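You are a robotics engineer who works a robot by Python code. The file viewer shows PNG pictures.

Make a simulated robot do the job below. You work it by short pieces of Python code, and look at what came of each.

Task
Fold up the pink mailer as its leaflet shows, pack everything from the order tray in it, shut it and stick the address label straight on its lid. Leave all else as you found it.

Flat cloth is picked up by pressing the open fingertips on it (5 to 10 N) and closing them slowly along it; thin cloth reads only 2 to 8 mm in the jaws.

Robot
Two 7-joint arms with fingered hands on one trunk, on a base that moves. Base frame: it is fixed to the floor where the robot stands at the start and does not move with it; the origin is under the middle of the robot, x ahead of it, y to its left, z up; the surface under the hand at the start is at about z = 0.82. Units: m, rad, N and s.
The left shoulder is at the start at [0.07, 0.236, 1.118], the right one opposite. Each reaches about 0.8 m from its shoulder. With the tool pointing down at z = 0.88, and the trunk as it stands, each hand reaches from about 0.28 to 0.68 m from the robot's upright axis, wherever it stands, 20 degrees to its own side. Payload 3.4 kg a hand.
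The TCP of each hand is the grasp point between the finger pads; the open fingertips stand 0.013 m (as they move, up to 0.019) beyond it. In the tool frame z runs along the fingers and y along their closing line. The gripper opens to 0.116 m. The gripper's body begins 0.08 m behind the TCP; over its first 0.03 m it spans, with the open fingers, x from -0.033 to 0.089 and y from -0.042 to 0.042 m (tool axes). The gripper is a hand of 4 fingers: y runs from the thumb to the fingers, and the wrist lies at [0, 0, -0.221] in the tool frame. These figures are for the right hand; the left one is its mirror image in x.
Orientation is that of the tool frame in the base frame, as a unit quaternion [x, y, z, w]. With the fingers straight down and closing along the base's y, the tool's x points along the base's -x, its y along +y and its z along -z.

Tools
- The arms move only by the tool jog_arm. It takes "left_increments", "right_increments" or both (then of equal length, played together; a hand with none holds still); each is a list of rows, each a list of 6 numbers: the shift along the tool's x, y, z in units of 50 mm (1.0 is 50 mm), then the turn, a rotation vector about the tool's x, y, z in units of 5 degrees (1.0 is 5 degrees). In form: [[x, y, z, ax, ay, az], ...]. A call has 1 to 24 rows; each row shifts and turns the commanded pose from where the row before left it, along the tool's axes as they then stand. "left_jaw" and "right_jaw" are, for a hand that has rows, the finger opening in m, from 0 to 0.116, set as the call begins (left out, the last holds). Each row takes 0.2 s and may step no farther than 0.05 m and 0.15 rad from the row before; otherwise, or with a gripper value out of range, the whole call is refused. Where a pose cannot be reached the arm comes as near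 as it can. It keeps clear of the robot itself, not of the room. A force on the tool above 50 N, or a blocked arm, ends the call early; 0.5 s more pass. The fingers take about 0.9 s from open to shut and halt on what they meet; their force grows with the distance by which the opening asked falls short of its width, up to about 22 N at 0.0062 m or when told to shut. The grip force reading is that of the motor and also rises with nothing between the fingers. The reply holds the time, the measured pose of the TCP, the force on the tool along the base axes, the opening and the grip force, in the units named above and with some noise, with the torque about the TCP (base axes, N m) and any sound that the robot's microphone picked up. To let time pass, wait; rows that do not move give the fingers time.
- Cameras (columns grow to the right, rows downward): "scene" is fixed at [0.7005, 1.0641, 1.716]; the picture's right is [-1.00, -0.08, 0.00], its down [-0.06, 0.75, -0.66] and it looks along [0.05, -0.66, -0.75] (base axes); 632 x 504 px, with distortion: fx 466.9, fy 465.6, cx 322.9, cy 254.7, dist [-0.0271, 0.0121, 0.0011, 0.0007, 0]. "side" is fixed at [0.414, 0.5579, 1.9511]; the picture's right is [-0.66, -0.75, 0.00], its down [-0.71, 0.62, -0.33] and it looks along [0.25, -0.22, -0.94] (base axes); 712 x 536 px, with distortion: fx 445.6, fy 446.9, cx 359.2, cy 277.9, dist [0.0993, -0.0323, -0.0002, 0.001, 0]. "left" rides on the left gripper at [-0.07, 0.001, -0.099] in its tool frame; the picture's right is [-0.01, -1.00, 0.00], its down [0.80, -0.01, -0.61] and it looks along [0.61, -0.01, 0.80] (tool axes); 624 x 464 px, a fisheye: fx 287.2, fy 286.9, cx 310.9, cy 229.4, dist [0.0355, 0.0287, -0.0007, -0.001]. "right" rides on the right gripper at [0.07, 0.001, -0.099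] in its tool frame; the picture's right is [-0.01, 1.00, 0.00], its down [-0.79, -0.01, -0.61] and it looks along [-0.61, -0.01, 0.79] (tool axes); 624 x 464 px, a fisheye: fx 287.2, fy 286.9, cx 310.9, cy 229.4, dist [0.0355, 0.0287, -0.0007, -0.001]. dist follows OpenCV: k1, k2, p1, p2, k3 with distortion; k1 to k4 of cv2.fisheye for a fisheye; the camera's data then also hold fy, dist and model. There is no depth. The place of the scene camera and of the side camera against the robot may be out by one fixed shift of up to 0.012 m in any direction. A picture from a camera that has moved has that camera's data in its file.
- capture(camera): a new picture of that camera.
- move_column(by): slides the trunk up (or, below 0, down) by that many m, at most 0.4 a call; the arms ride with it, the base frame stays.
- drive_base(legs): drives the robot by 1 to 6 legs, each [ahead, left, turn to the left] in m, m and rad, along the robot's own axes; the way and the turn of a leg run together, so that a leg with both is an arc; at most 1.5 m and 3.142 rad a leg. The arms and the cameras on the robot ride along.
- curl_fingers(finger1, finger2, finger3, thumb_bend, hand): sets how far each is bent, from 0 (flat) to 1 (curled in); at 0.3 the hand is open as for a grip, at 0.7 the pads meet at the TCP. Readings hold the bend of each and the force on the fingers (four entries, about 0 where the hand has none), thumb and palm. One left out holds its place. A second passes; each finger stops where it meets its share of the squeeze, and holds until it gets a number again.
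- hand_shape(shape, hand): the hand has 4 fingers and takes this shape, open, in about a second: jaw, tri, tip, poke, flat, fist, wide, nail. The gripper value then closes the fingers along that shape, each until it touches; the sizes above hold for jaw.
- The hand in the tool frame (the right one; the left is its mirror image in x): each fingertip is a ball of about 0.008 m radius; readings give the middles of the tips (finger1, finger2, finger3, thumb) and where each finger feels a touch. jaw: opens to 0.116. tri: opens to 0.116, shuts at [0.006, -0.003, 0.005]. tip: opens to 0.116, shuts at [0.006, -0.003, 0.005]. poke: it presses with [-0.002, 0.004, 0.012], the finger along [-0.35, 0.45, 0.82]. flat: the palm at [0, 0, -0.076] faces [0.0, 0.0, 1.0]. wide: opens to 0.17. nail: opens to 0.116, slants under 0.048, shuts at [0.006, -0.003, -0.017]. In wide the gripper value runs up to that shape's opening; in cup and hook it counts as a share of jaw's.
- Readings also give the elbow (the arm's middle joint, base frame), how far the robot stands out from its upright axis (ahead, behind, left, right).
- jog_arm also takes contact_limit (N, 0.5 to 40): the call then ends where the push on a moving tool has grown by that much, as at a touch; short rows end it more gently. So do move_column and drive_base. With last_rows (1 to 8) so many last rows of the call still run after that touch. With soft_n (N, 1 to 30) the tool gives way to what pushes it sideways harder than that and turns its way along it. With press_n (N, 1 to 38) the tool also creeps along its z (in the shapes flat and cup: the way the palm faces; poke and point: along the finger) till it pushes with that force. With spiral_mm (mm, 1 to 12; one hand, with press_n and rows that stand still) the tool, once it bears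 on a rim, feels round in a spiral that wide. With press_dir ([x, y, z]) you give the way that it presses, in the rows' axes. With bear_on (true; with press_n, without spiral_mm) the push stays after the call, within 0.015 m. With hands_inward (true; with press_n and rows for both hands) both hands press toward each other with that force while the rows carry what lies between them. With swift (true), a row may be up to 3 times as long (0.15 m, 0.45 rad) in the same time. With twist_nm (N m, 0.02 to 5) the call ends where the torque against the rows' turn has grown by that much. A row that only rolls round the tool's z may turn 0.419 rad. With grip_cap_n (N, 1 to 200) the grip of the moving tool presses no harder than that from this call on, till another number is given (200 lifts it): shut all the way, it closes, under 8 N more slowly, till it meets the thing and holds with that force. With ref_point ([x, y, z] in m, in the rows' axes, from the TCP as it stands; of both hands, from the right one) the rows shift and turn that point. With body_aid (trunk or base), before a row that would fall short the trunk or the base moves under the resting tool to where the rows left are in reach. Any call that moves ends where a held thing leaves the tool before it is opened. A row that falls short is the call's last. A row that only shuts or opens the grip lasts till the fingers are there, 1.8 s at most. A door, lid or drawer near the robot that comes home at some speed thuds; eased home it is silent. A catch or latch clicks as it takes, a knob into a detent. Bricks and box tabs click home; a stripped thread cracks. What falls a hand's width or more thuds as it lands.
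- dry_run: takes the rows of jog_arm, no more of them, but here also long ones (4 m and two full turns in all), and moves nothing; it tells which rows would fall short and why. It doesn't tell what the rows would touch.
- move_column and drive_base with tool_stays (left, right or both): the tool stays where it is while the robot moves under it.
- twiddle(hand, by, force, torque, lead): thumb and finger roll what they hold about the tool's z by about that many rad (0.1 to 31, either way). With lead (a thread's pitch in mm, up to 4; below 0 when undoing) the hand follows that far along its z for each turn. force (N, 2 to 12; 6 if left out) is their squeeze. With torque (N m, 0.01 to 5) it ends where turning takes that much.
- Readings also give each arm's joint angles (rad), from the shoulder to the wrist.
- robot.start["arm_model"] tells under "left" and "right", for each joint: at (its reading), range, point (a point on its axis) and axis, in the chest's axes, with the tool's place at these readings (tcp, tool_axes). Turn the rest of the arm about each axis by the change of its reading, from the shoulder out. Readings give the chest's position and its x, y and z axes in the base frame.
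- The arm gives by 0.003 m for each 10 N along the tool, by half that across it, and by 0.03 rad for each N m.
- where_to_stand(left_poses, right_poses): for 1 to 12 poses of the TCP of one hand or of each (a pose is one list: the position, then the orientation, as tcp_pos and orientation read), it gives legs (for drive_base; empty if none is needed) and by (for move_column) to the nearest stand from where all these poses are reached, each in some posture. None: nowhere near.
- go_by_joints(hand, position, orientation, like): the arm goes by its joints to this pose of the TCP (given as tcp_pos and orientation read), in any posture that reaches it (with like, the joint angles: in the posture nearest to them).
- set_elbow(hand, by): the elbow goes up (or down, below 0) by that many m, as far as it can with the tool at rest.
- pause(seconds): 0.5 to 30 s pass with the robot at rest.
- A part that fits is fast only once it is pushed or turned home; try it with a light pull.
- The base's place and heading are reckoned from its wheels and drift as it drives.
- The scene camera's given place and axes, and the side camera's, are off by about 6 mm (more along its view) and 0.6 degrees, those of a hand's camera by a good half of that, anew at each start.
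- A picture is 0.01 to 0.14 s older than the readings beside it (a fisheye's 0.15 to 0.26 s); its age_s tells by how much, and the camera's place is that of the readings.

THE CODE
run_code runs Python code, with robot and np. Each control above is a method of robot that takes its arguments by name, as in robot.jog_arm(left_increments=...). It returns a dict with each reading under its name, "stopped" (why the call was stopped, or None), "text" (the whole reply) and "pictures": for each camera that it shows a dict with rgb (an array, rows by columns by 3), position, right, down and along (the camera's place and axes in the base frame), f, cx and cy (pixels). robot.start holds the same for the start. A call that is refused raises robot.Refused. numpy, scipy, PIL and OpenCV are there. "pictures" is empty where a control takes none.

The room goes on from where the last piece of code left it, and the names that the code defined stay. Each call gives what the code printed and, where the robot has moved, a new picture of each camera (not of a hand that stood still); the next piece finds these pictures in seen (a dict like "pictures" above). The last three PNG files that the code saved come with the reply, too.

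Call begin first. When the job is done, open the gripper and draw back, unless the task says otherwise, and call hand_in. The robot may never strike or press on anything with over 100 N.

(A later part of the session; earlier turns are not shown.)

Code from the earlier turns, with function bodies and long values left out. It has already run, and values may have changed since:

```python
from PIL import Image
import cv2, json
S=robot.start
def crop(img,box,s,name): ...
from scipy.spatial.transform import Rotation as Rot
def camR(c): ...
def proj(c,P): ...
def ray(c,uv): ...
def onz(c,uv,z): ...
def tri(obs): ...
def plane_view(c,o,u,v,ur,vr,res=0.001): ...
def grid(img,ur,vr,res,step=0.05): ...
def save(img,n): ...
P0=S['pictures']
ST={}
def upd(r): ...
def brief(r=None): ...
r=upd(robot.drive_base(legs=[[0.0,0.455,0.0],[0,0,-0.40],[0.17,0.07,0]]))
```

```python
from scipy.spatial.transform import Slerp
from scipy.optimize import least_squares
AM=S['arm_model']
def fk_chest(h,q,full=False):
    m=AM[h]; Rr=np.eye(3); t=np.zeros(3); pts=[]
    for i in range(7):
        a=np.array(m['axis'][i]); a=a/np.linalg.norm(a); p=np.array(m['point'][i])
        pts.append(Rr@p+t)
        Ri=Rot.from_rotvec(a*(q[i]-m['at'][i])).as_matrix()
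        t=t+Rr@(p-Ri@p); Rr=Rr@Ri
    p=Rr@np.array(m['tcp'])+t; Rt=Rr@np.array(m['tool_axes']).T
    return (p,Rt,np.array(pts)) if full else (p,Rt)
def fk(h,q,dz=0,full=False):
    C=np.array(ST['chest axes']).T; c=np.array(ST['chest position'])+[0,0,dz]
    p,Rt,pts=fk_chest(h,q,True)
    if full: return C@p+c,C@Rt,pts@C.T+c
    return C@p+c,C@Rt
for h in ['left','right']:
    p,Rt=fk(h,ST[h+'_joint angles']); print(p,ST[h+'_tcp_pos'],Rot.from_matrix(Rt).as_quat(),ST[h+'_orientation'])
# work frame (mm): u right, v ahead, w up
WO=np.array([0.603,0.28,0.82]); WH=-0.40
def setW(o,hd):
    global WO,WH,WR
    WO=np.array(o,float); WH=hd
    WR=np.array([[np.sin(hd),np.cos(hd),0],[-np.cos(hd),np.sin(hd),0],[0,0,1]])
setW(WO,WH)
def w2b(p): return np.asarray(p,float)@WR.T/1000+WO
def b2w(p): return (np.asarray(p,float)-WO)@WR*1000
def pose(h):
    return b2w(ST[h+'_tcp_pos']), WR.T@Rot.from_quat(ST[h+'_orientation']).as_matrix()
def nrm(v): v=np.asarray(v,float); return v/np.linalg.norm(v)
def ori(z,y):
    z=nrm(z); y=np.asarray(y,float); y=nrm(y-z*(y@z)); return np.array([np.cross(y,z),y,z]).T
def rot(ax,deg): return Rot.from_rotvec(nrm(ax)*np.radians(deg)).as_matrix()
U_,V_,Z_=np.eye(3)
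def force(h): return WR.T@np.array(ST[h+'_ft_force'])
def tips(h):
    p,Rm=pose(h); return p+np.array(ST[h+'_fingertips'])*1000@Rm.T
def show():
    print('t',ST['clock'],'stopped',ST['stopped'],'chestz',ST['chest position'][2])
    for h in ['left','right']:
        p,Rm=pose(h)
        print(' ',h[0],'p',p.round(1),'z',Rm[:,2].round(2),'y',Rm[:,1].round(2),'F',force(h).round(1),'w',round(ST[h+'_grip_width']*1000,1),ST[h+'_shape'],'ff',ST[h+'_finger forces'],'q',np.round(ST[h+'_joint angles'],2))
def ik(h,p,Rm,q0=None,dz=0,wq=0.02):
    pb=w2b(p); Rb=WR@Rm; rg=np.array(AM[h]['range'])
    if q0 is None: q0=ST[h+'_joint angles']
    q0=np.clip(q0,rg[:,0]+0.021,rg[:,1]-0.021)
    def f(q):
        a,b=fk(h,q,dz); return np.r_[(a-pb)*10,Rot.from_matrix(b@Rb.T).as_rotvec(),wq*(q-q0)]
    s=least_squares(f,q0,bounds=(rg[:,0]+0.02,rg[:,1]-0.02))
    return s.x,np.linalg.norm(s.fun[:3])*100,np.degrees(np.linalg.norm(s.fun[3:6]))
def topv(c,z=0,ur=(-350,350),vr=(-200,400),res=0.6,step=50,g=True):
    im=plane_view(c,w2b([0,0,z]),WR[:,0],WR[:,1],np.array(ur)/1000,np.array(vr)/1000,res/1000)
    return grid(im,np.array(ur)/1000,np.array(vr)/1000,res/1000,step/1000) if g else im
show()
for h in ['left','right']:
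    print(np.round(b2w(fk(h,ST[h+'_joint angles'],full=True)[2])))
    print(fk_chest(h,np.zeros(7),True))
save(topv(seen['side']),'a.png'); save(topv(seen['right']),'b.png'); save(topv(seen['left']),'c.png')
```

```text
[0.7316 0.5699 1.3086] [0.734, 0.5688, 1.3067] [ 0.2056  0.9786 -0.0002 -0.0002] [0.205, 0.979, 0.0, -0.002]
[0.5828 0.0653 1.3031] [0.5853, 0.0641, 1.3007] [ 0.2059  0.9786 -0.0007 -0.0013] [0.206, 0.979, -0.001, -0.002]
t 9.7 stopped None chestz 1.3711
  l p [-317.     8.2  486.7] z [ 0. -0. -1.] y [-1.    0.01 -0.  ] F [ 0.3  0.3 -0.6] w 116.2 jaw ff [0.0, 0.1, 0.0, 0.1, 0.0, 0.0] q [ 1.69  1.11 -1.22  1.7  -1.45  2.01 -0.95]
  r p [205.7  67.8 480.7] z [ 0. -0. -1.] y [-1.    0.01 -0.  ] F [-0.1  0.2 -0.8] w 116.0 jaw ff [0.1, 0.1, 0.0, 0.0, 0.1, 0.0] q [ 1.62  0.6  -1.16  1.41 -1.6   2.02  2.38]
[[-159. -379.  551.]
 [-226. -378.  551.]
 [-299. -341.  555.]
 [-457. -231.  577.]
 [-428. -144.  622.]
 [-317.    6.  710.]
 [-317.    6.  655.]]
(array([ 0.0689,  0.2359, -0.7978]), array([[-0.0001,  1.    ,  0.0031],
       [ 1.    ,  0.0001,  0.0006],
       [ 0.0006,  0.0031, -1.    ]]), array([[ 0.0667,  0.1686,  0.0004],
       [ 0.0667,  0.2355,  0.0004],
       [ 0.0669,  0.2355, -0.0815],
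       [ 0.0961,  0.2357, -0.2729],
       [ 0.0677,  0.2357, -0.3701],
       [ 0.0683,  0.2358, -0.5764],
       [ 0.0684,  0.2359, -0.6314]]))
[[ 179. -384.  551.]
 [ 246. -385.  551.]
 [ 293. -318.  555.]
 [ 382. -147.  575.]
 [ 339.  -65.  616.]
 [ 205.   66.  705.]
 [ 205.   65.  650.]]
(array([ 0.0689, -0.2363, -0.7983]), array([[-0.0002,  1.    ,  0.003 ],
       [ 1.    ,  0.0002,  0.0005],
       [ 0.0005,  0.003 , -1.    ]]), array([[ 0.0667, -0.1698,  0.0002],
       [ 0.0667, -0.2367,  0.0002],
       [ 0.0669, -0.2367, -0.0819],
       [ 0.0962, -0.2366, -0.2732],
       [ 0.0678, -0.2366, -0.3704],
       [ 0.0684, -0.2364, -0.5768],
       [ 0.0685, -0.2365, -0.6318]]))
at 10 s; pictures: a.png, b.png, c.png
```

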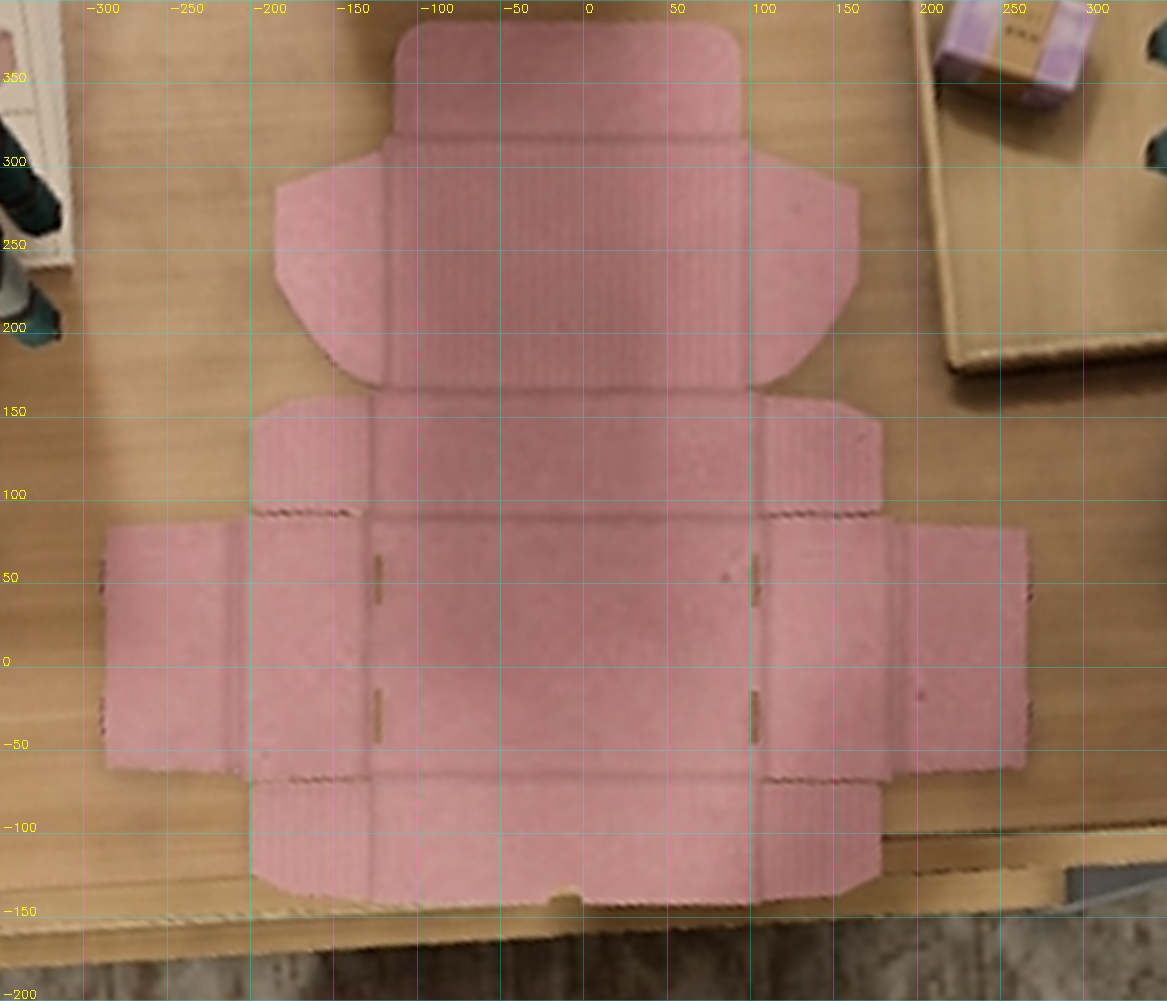

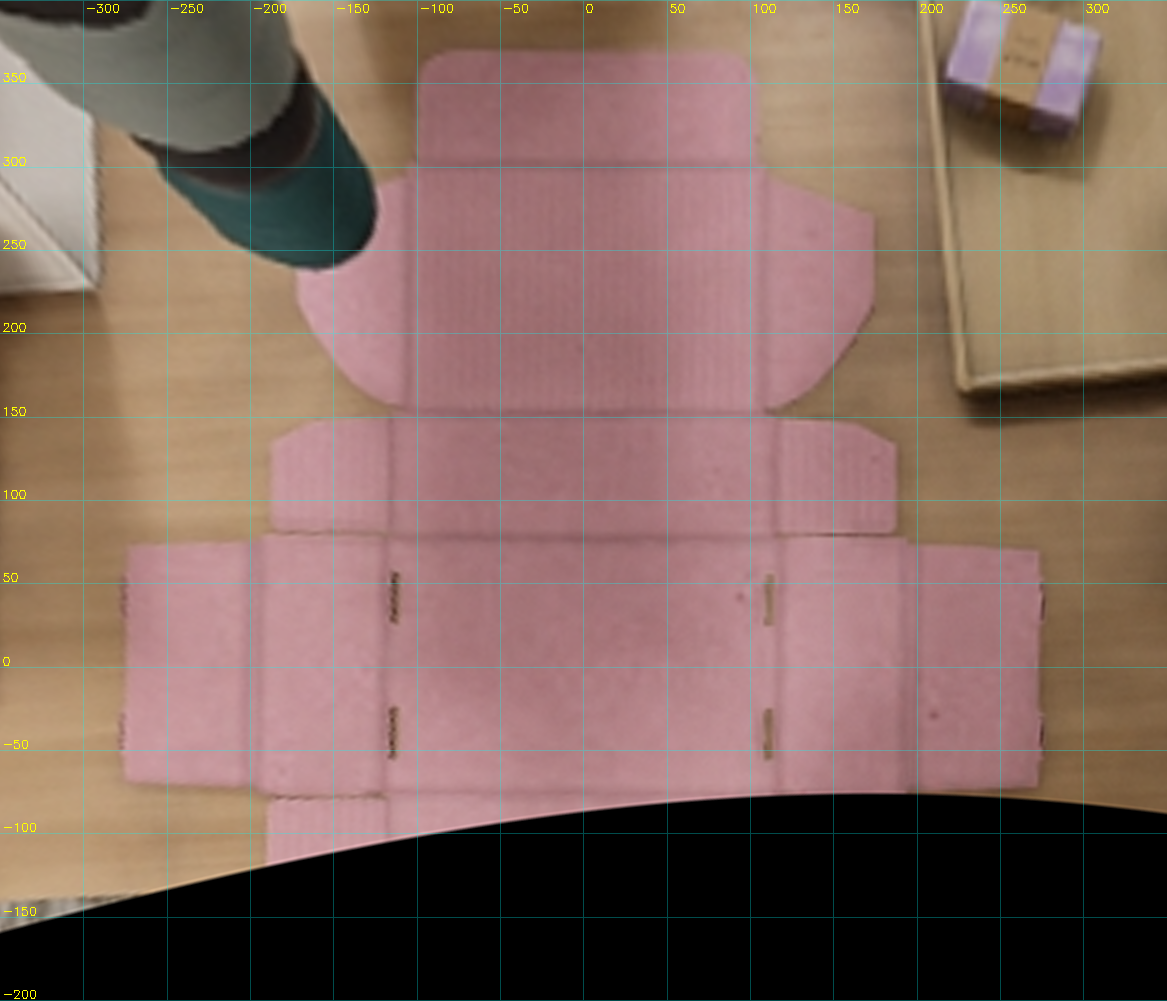

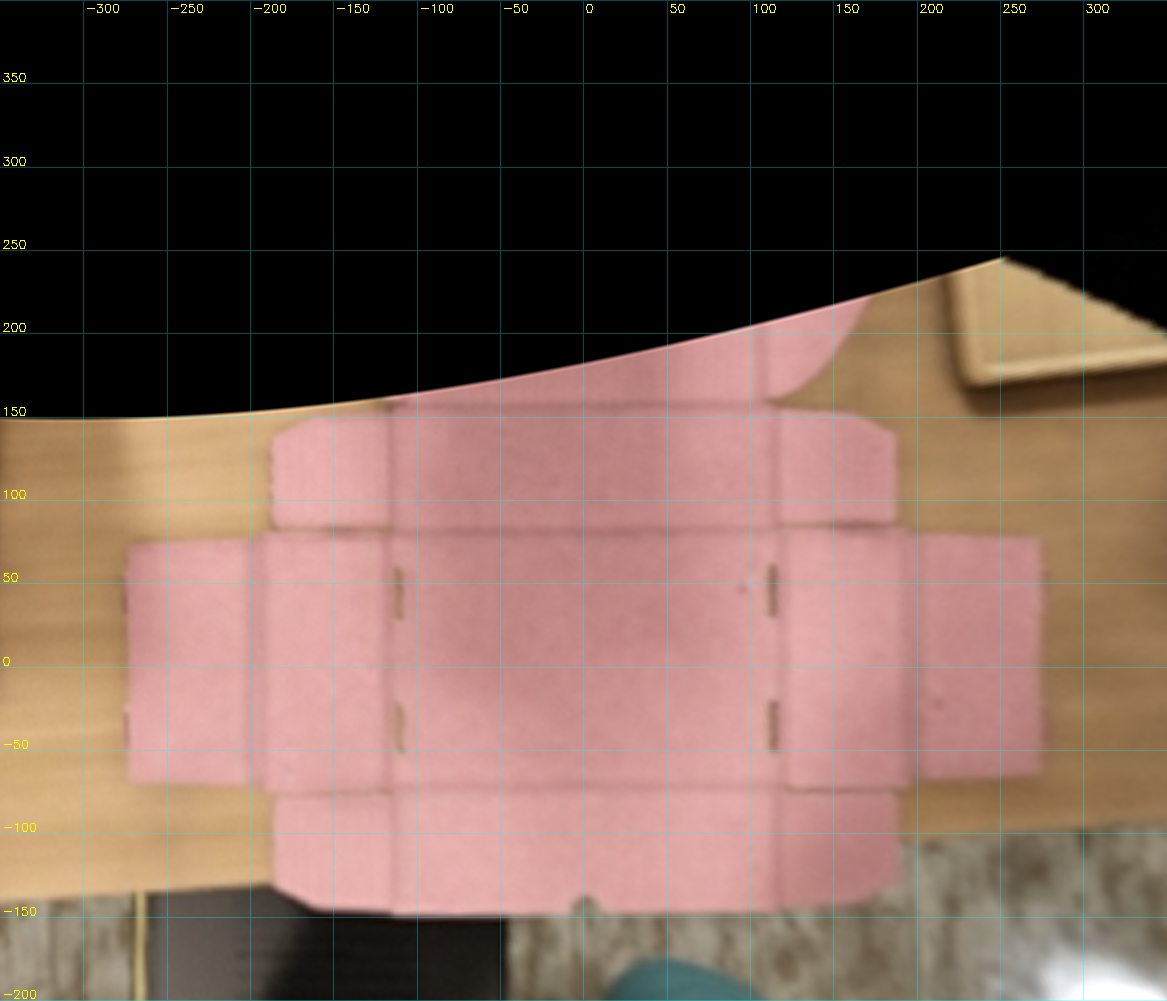

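```python
CMD={'left':None,'right':None}
HN={'l':'left','r':'right','left':'left','right':'right'}
def interp(a,b,n):
    sl=Slerp([0,1],Rot.from_matrix([a[1],b[1]]))
    return [(a[0]+(b[0]-a[0])*t,sl(t).as_matrix()) for t in np.linspace(0,1,n+1)[1:]]
def nsteps(a,b,step,dstep):
    return max(1,int(np.ceil(np.linalg.norm(b[0]-a[0])/step-1e-6)),int(np.ceil(np.degrees(Rot.from_matrix(a[1].T@b[1]).magnitude())/dstep-1e-6)))
def rows_of(st,path):
    out=[];p,Rm=st
    for q,Q in path:
        out.append([float(x) for x in np.r_[Rm.T@(q-p)/50,np.degrees(Rot.from_matrix(Rm.T@Q).as_rotvec())/5]]); p,Rm=q,Q
    return out
def start_pose(h): return pose(h)
def plan(L,R,step,dstep):
    W={h:w for h,w in (('left',L),('right',R)) if w is not None}
    for h in W:
        if isinstance(W[h],tuple): W[h]=[W[h]]
    st={h:start_pose(h) for h in W}; cur=dict(st); paths={h:[] for h in W}
    n=max(len(w) for w in W.values())
    for i in range(n):
        tg={}
        for h in W:
            p,Rm=W[h][min(i,len(W[h])-1)]
            tg[h]=(cur[h][0] if p is None else np.array(p,float),cur[h][1] if Rm is None else Rm)
        k=max(nsteps(cur[h],tg[h],step,dstep) for h in W)
        for h in W: paths[h]+=interp(cur[h],tg[h],k); cur[h]=tg[h]
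    return st,paths
LAST={}
def mv(L=None,R=None,step=30,dstep=7,lj=None,rj=None,dry=False,quiet=False,**kw):
    st,paths=plan(L,R,step,dstep); n=len(next(iter(paths.values())))
    if dry:
        idx=np.unique(np.linspace(0,n-1,min(n,24)).round().astype(int))
        r=robot.dry_run(**{h+'_increments':rows_of(st[h],[paths[h][i] for i in idx]) for h in paths}); print(r['text']); return r
    nc=int(np.ceil(n/24)); b=np.linspace(0,n,nc+1).round().astype(int)
    for c in range(nc):
        a=dict(kw)
        for h in paths:
            s0=st[h] if c==0 else paths[h][b[c]-1]
            a[h+'_increments']=rows_of(s0,paths[h][b[c]:b[c+1]])
        if lj is not None: a['left_jaw']=lj/1000
        if rj is not None: a['right_jaw']=rj/1000
        r=upd(robot.jog_arm(**a)); LAST['r']=r
        extra=[l for l in r['text'].split('\n') if not (l.startswith(('left_','right_','clock','trunk travel','robot x','stands out','chest')))]
        if extra: print('  >>',' | '.join(extra))
        if r['stopped']: print('STOP',r['stopped']); break
    if not quiet:
        for h in paths:
            p,Rm=pose(h); e=p-paths[h][-1][0]
            print(' ',h[0],'p',p.round(1),'err',e.round(1),'%.1fdeg'%np.degrees(Rot.from_matrix(Rm.T@paths[h][-1][1]).magnitude()),'F',force(h).round(1),'w',round(ST[h+'_grip_width']*1000,1),'ff',ST[h+'_finger forces'],'q',np.round(ST[h+'_joint angles'],2))
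    return r
def cap(n):
    r=robot.capture(camera=n); return r['pictures'][n]
RD=ori([0,0,-1],[-1,0,0])   # right: camera toward robot
LD=ori([0,0,-1],[1,0,0])    # left: camera toward robot
print(RD,LD)
for R_ in [ori([0,0,-1],[0,1,0]),ori([0,0,-1],[0,-1,0]),LD]:
    print(ik('left',[-317,0,480],R_))
```

```text
[[-0. -1.  0.]
 [-1.  0.  0.]
 [-0.  0. -1.]] [[-0.  1.  0.]
 [ 1.  0.  0.]
 [ 0.  0. -1.]]
(array([ 1.6824,  1.1368, -1.2395,  1.7366, -1.4461,  1.9871, -2.4937]), np.float64(0.021860763476694606), np.float64(0.03739673843977682))
(array([ 1.7069,  1.14  , -1.27  ,  1.7364, -1.4369,  1.9774,  0.6454]), np.float64(0.023341506067369518), np.float64(0.03892500931012501))
(array([ 2.8011,  0.9464, -2.5456,  2.28  , -1.6268,  1.438 , -2.982 ]), np.float64(25.16294243333454), np.float64(51.57016285611328))
at 10 s; pictures: none, as the robot has not moved
```

```python
sc,sd=P0['scene'],P0['side']
for nm,a,b in [('leaf TR',(160,203),(209,156)),('leaf BL',(124,482),(94,316)),('easel top far',(223,289),(198,258)),('easel top near',(341,331),(228,346)),('label far-left',(408,120),(518,211)),('label near left',(438,145),(536,251)),('label near right',(449,133),(563,244)),('disp', (390,153),(512,252))]:
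    p,e=tri([(sc,a),(sd,b)]); print(nm,b2w(p).round(),np.round(e,1))
print(b2w(onz(sd,[(255,260),(94,316),(107,469),(627,258),(520,90)],0.82)).round())
mv(L=[([-317,0,487],ori([0,0,-1],[0,-1,0])),([-317,0,487],LD)],dstep=8)
```

```text
leaf TR [-311.  378.  280.] [0.6 0.6]
leaf BL [-716.  202.   24.] [1.  0.8]
easel top far [-397.  176.  226.] [0.2 0.2]
easel top near [-378.  -42.  229.] [5.4 4.5]
label far-left [333.  86. 179.] [2.6 2.9]
label near left [368.  -1. 105.] [2.1 2.4]
label near right [434.  -9. 110.] [1.1 1.2]
disp [333.  77.  53.] [18.1 20.3]
[[-308.  237.    0.]
 [-728.  215.    0.]
 [-742. -155.    0.]
 [ 636.  -73.    0.]
 [ 605.  522.    0.]]
  >> left joints allow a turn about the tool's z of: [5.236, -0.698]
  l p [-316.2   -2.5  488.6] err [ 0.8 -2.5  1.6] 0.0deg F [0.2 0.4 0.1] w 116.2 ff [0.1, 0.0, 0.0, 0.0, 0.1, 0.1] q [ 1.87  1.16 -1.44  1.74 -1.37  1.94  2.21]
at 16 s; pictures: scene, left, side
```

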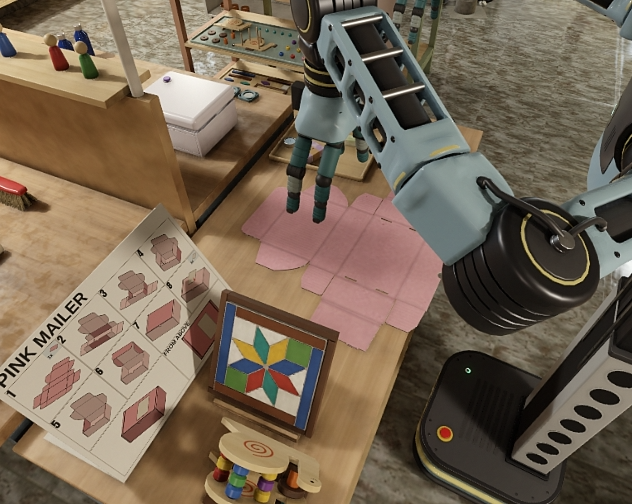

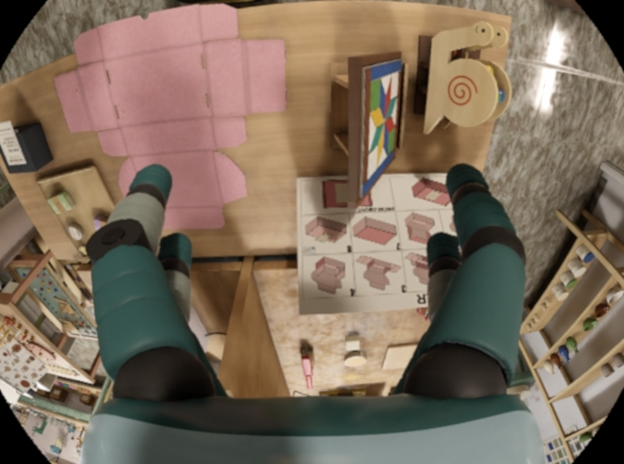

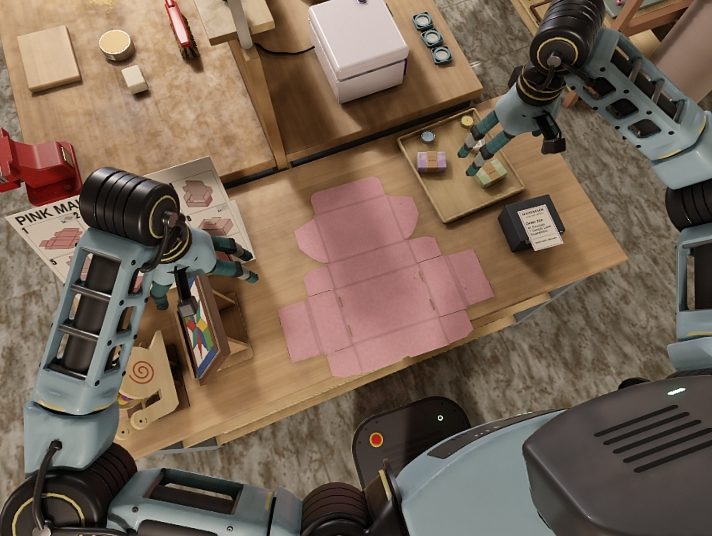

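```python
Rl=ori([0,0.55,-0.83],[1,0,0])
print(ik('left',[-480,260,300],Rl))
mv(L=[([-450,150,420],Rl),([-450,265,300],Rl)])
c1=cap('left')
o=w2b([-308,232,0]); e1=nrm(w2b([-308,237,0])-w2b([-728,215,0])); e2=w2b([-311,378,280])-o; e2=nrm(e2-e1*(e2@e1))
LF=(o,e1,e2)
save(plane_view(c1,o,e1,e2,(-0.44,0.03),(-0.03,0.34),0.0003),'a.png')
```

```text
(array([ 1.4173,  0.62  , -1.4365,  0.2944, -1.4343,  0.9033,  1.1719]), np.float64(0.6418818738535094), np.float64(0.6247543971589066))
  >> left joints allow a turn about the tool's z of: [4.363, -1.571]
  l p [-449.9  264.7  301.5] err [ 0.1 -0.3  1.5] 0.1deg F [ 0.5  0.5 -0.2] w 116.2 ff [0.0, 0.1, 0.0, 0.0, 0.0, 0.0] q [ 1.4   0.72 -1.45  0.57 -1.55  0.89  1.39]
at 20 s; pictures: scene, left, side, a.png
```

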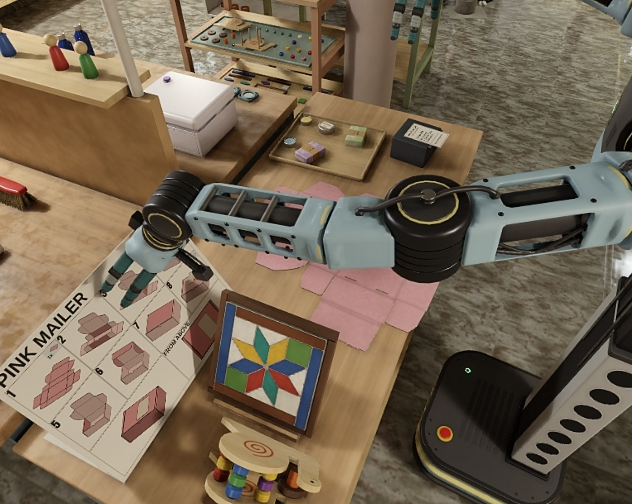

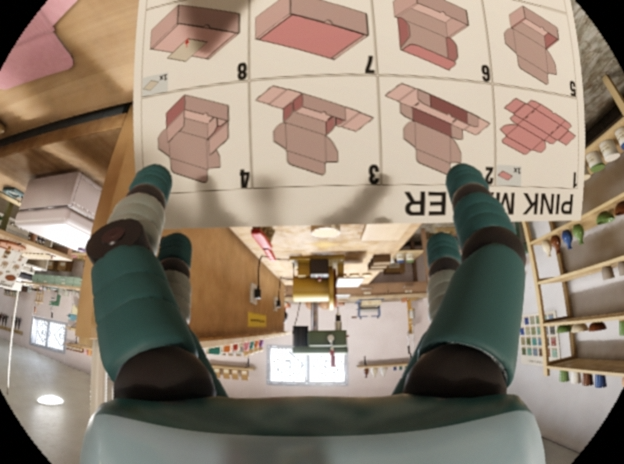

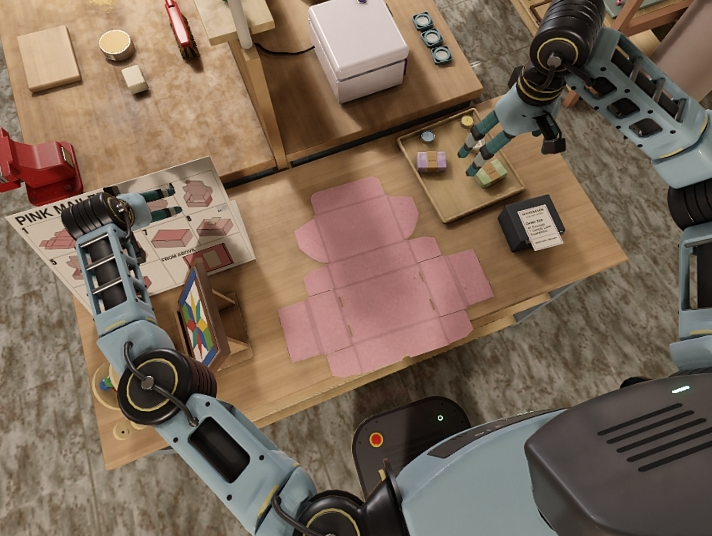

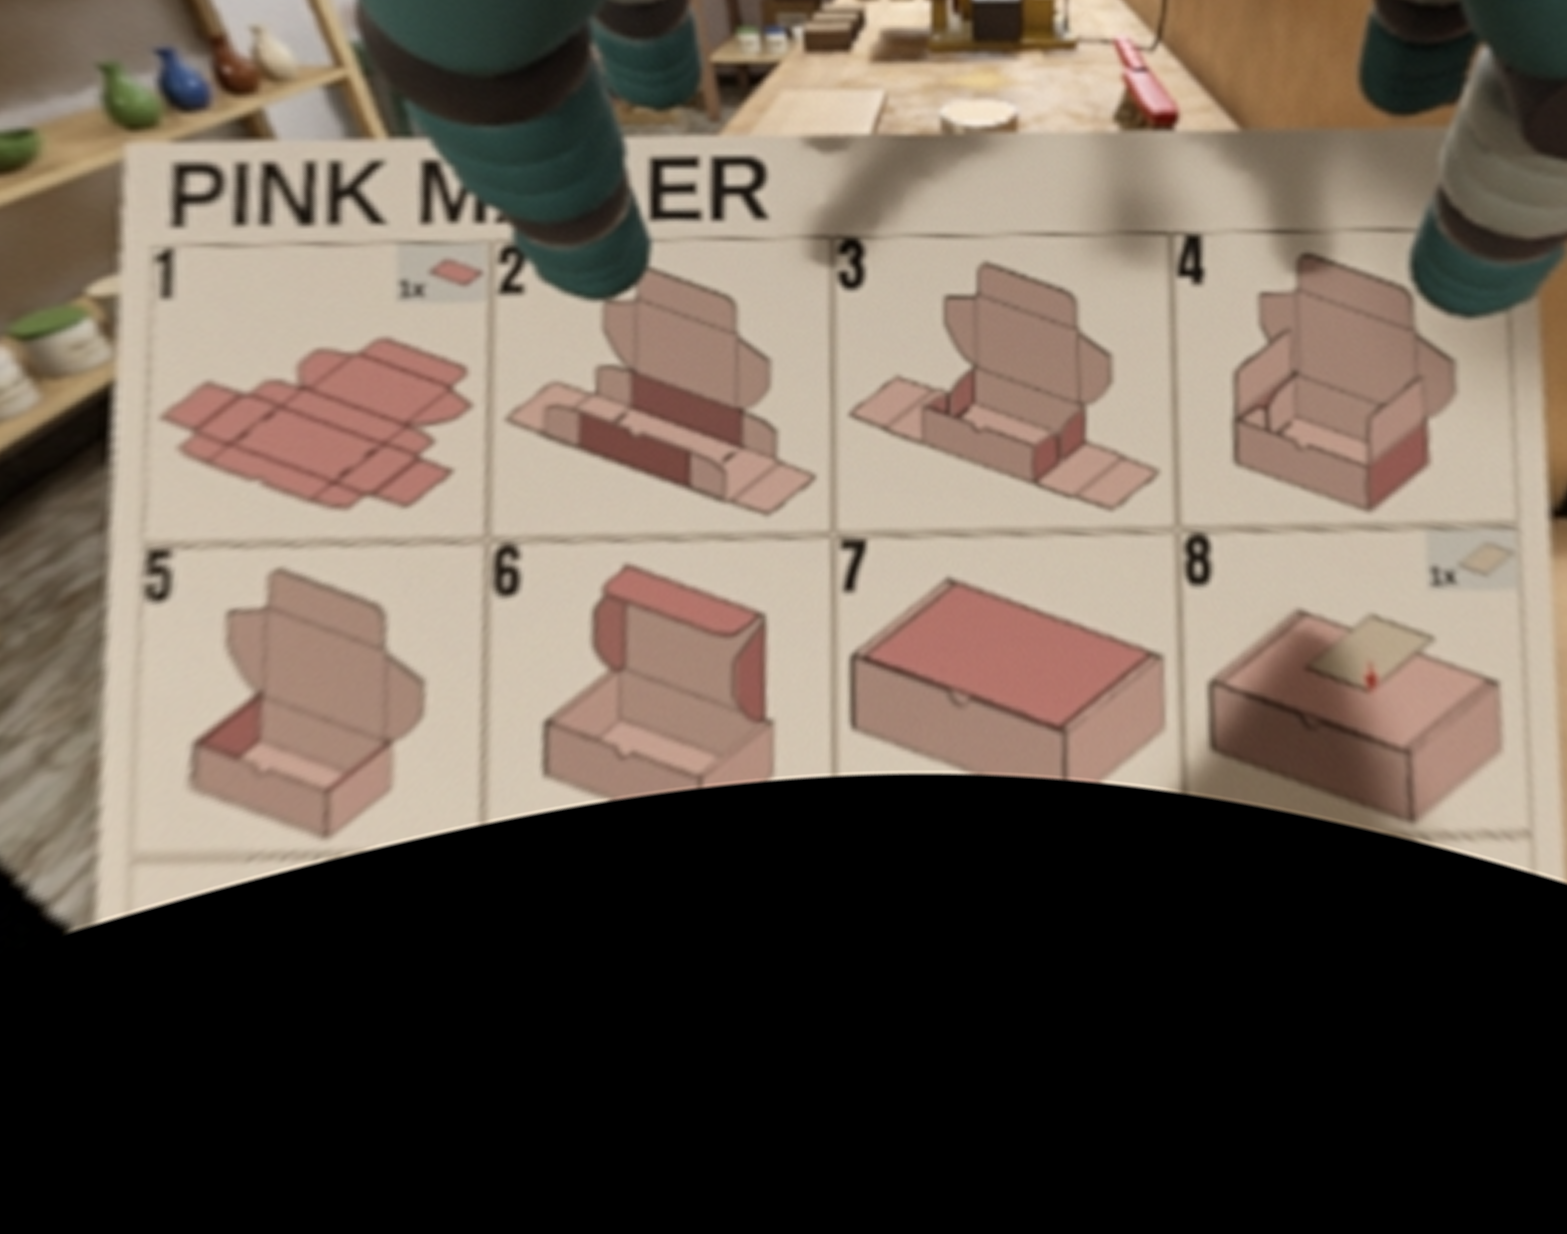

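```python
mv(L=[([-400,190,330],ori([0,0.25,-0.97],[1,0,0])),([-330,190,290],ori([-0.1,0.2,-0.97],[1,0,0]))])
c1=cap('left')
save(plane_view(c1,*LF,(-0.44,0.03),(-0.03,0.34),0.0003),'a.png')
mv(L=[([-300,100,380],LD),([-170,30,330],LD)],R=[([205,68,400],RD),([170,30,330],RD)])
```

```text
>> left joints allow a turn about the tool's z of: [4.887, -1.047]
  l p [-328.7  188.7  288.9] err [ 1.3 -1.3 -1.1] 0.4deg F [ 0.4 -0.6  0.4] w 116.2 ff [0.1, 0.0, 0.0, 0.1, 0.1, 0.0] q [ 1.53  0.72 -1.63  1.05 -1.73  1.32  1.95]
  >> left joints allow a turn about the tool's z of: [5.411, -0.349] | right joints allow a turn about the tool's z of: [0.349, -5.411]
  l p [-169.2   32.   330.5] err [0.8 2.  0.5] 0.3deg F [-0.7  0.4  1.2] w 116.2 ff [0.0, 0.1, 0.1, 0.1, 0.0, 0.1] q [ 1.58  0.81 -1.57  1.76 -1.57  1.58  2.54]
  r p [170.8  29.9 330.2] err [ 0.8 -0.1  0.2] 0.2deg F [-0.8 -0.5  0.4] w 116.0 ff [0.0, 0.0, 0.0, 0.0, 0.0, 0.0] q [ 1.5   0.72 -1.47  1.72 -1.62  1.63  2.56]
at 26 s; pictures: scene, right, left, side, a.png
```

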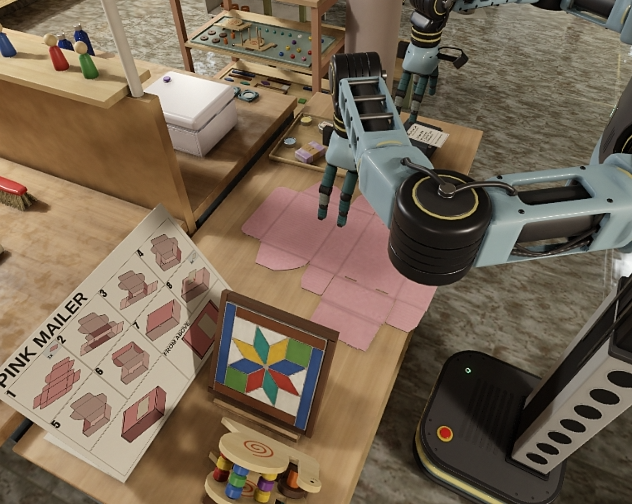

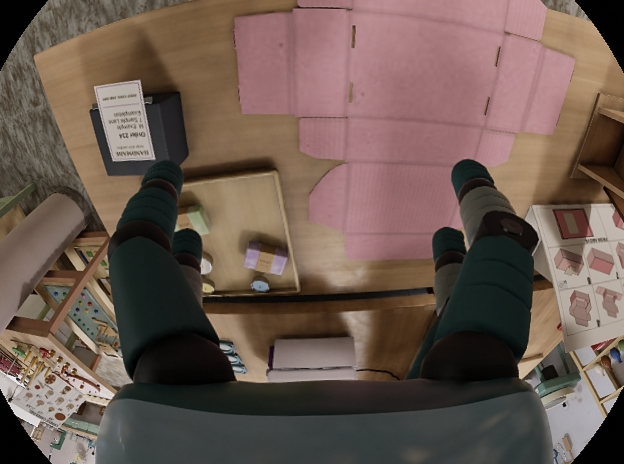

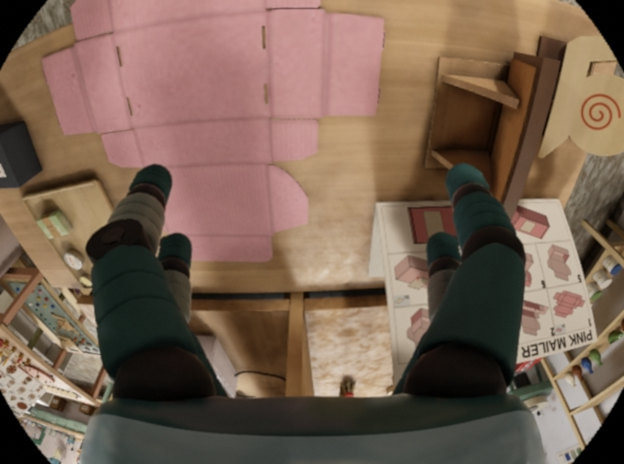

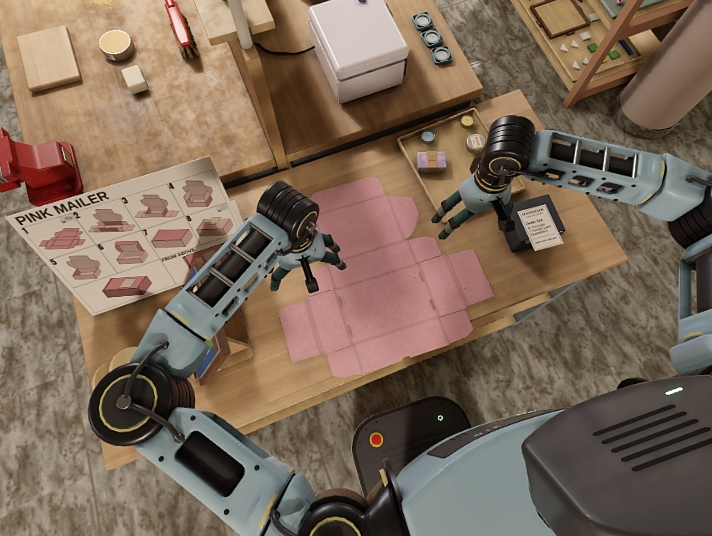

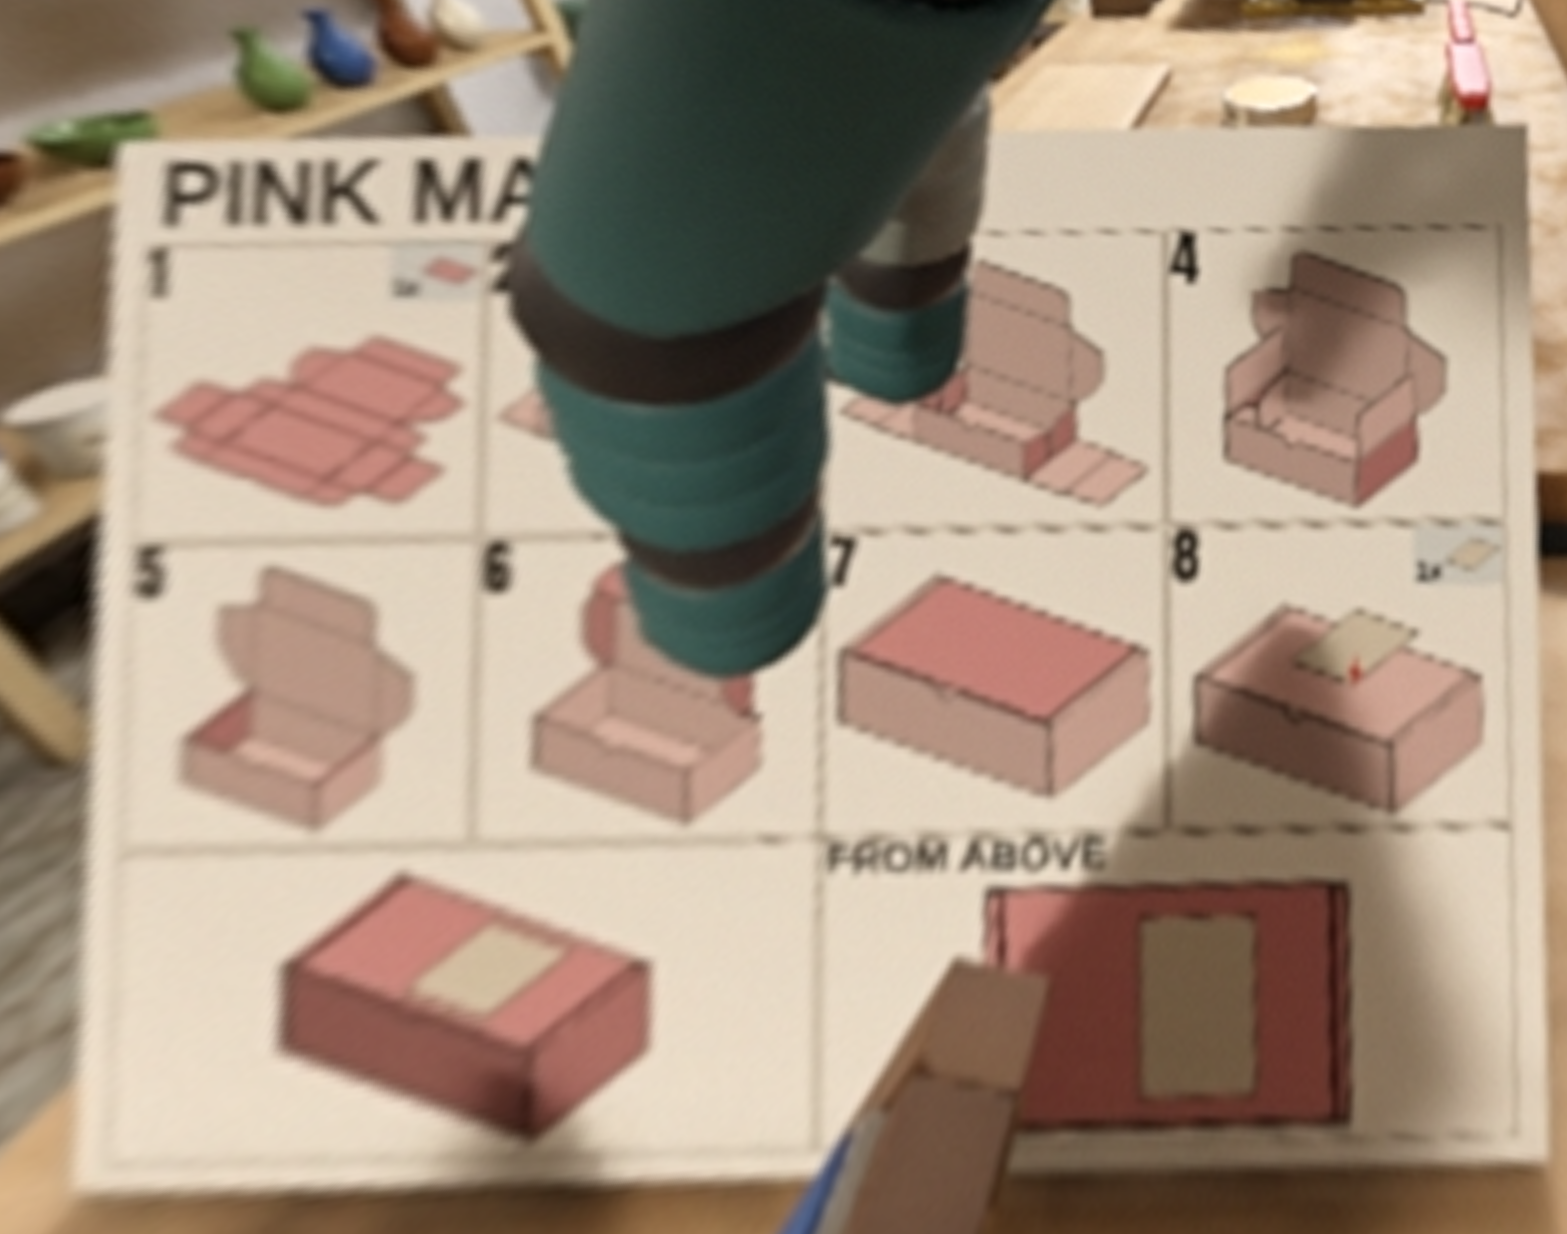

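```python
def persp(c,target,fov=50,size=500,up=None):
    t=w2b(target); a=nrm(t-c['position']); up=np.array([0,0,1.]) if up is None else WR@np.array(up,float)
    r=nrm(np.cross(a,up)); d=np.cross(a,r); f=size/2/np.tan(np.radians(fov/2))
    x=(np.arange(size)-size/2)/f; X,Y=np.meshgrid(x,x)
    P=c['position']+a+X[...,None]*r+Y[...,None]*d
    m=proj(c,P).astype(np.float32)
    return cv2.remap(c['rgb'],m[...,0],m[...,1],cv2.INTER_CUBIC)
# right hand turned so that its closing line is along v; left camera looks at it along +u
mv(L=[([-130,30,330],ori([0.7,0,-0.7],[0,-1,0]))],R=[([60,30,270],ori([0,0,-1],[0,1,0]))])
ims=[]
def snap(lbl):
    robot.pause(seconds=0.5)
    im=persp(cap('left'),[60,30,320],50,380); cv2.putText(im,lbl,(5,20),0,0.6,(255,255,0),2); ims.append(im)
    print(lbl,(np.array(ST['right_fingertips'])*1000).round(0).tolist(),ST['right_bend'],ST['right_grip_width'])
def jaw(h,w,**kw):
    h=HN[h]; return upd(robot.jog_arm(**{h+'_increments':[[0]*6],h+'_jaw':w/1000},**kw))
def shape(h,s): return upd(robot.hand_shape(shape=s,hand=HN[h]))
snap('jaw116')
jaw('r',50); snap('jaw50')
jaw('r',0); snap('jaw0')
shape('r','nail'); snap('nail116')
jaw('r',48); snap('nail48')
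jaw('r',25); snap('nail25')
jaw('r',0); snap('nail0')
shape('r','poke'); snap('poke')
shape('r','flat'); snap('flat')
shape('r','fist'); snap('fist')
shape('r','wide'); snap('wide')
shape('r','tip'); jaw('r',0); snap('tip0')
save(np.vstack([np.hstack(ims[i:i+4]) for i in (0,4,8)]),'a.png')
```

```text
>> right hand out of reach, approached as far as the arm can: row 7 (row 7: joint 3, 7 at its end (1 is at the shoulder); short by 0.005 m and 0.052 rad) | left joints allow a turn about the tool's z of: [4.712, -1.222] | right joints allow a turn about the tool's z of: [0.0, -6.283]
  l p [-152.3   30.9  329.4] err [-22.3   0.9  -0.6] 52.6deg F [-0.5  0.8 -0.1] w 116.2 ff [0.0, 0.0, 0.0, 0.1, 0.0, 0.0] q [ 1.48  1.07 -1.5   1.96 -1.53  1.18  1.76]
  r p [122.6  30.1 305.2] err [62.6  0.1 35.2] 51.4deg F [ 0.4  0.1 -0.3] w 116.0 ff [0.0, 0.0, 0.0, 0.0, 0.0, 0.1] q [ 2.25  0.2  -2.55  1.65 -0.74  0.9   3.02]
jaw116 [[19.0, 66.0, 5.0], [-19.0, 66.0, 5.0], [-19.0, -67.0, 5.0], [19.0, -66.0, 5.0]] [0.3, 0.3, 0.3, 0.3] 0.116
jaw50 [[19.0, 32.0, 5.0], [-19.0, 32.0, 6.0], [-20.0, -34.0, 4.0], [18.0, -33.0, 5.0]] [0.53, 0.53, 0.53, 0.53] 0.0492
jaw0 [[18.0, 6.0, 4.0], [-19.0, 5.0, 5.0], [-20.0, -5.0, 4.0], [19.0, -4.0, 4.0]] [0.71, 0.71, 0.72, 0.7] 0.0
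nail116 [[19.0, 56.0, 8.0], [-19.0, 58.0, 6.0], [-19.0, -57.0, 8.0], [18.0, -61.0, 6.0]] [0.36, 0.35, 0.36, 0.31] 0.1142
nail48 [[19.0, 28.0, -12.0], [-19.0, 30.0, -11.0], [-19.0, -26.0, -13.0], [19.0, -28.0, -13.0]] [0.58, 0.57, 0.59, 0.48] 0.0494
nail25 [[19.0, 19.0, -18.0], [-19.0, 20.0, -17.0], [-19.0, -20.0, -18.0], [19.0, -20.0, -17.0]] [0.66, 0.66, 0.66, 0.48] 0.0242
nail0 [[19.0, 6.0, -18.0], [-19.0, 5.0, -18.0], [-19.0, -5.0, -18.0], [20.0, -5.0, -18.0]] [0.76, 0.77, 0.77, 0.57] 0.0
poke [[18.0, 10.0, -18.0], [-19.0, 12.0, -19.0], [-19.0, -11.0, -19.0], [3.0, 2.0, 6.0]] [0.73, 0.73, 0.73, 0.23] 0.0
flat [[19.0, 18.0, 14.0], [-19.0, 11.0, 13.0], [-18.0, -11.0, 12.0], [9.0, 18.0, 2.0]] [0.59, 0.64, 0.64, 0.0] 0.0
fist [[19.0, -12.0, 1.0], [-19.0, 5.0, 11.0], [-19.0, -4.0, 10.0], [9.0, -1.0, 6.0]] [0.79, 0.69, 0.7, 0.7] 0.0
wide [[19.0, 68.0, 3.0], [-19.0, 70.0, 4.0], [-19.0, -67.0, 5.0], [17.0, -88.0, -8.0]] [0.27, 0.26, 0.3, 0.05] 0.1417
tip0 [[19.0, 7.0, 4.0], [-18.0, 6.0, 4.0], [-18.0, -4.0, 4.0], [18.0, -3.0, 4.0]] [0.71, 0.71, 0.72, 0.7] 0.0
at 55 s; pictures: scene, right, left, side, a.png
```

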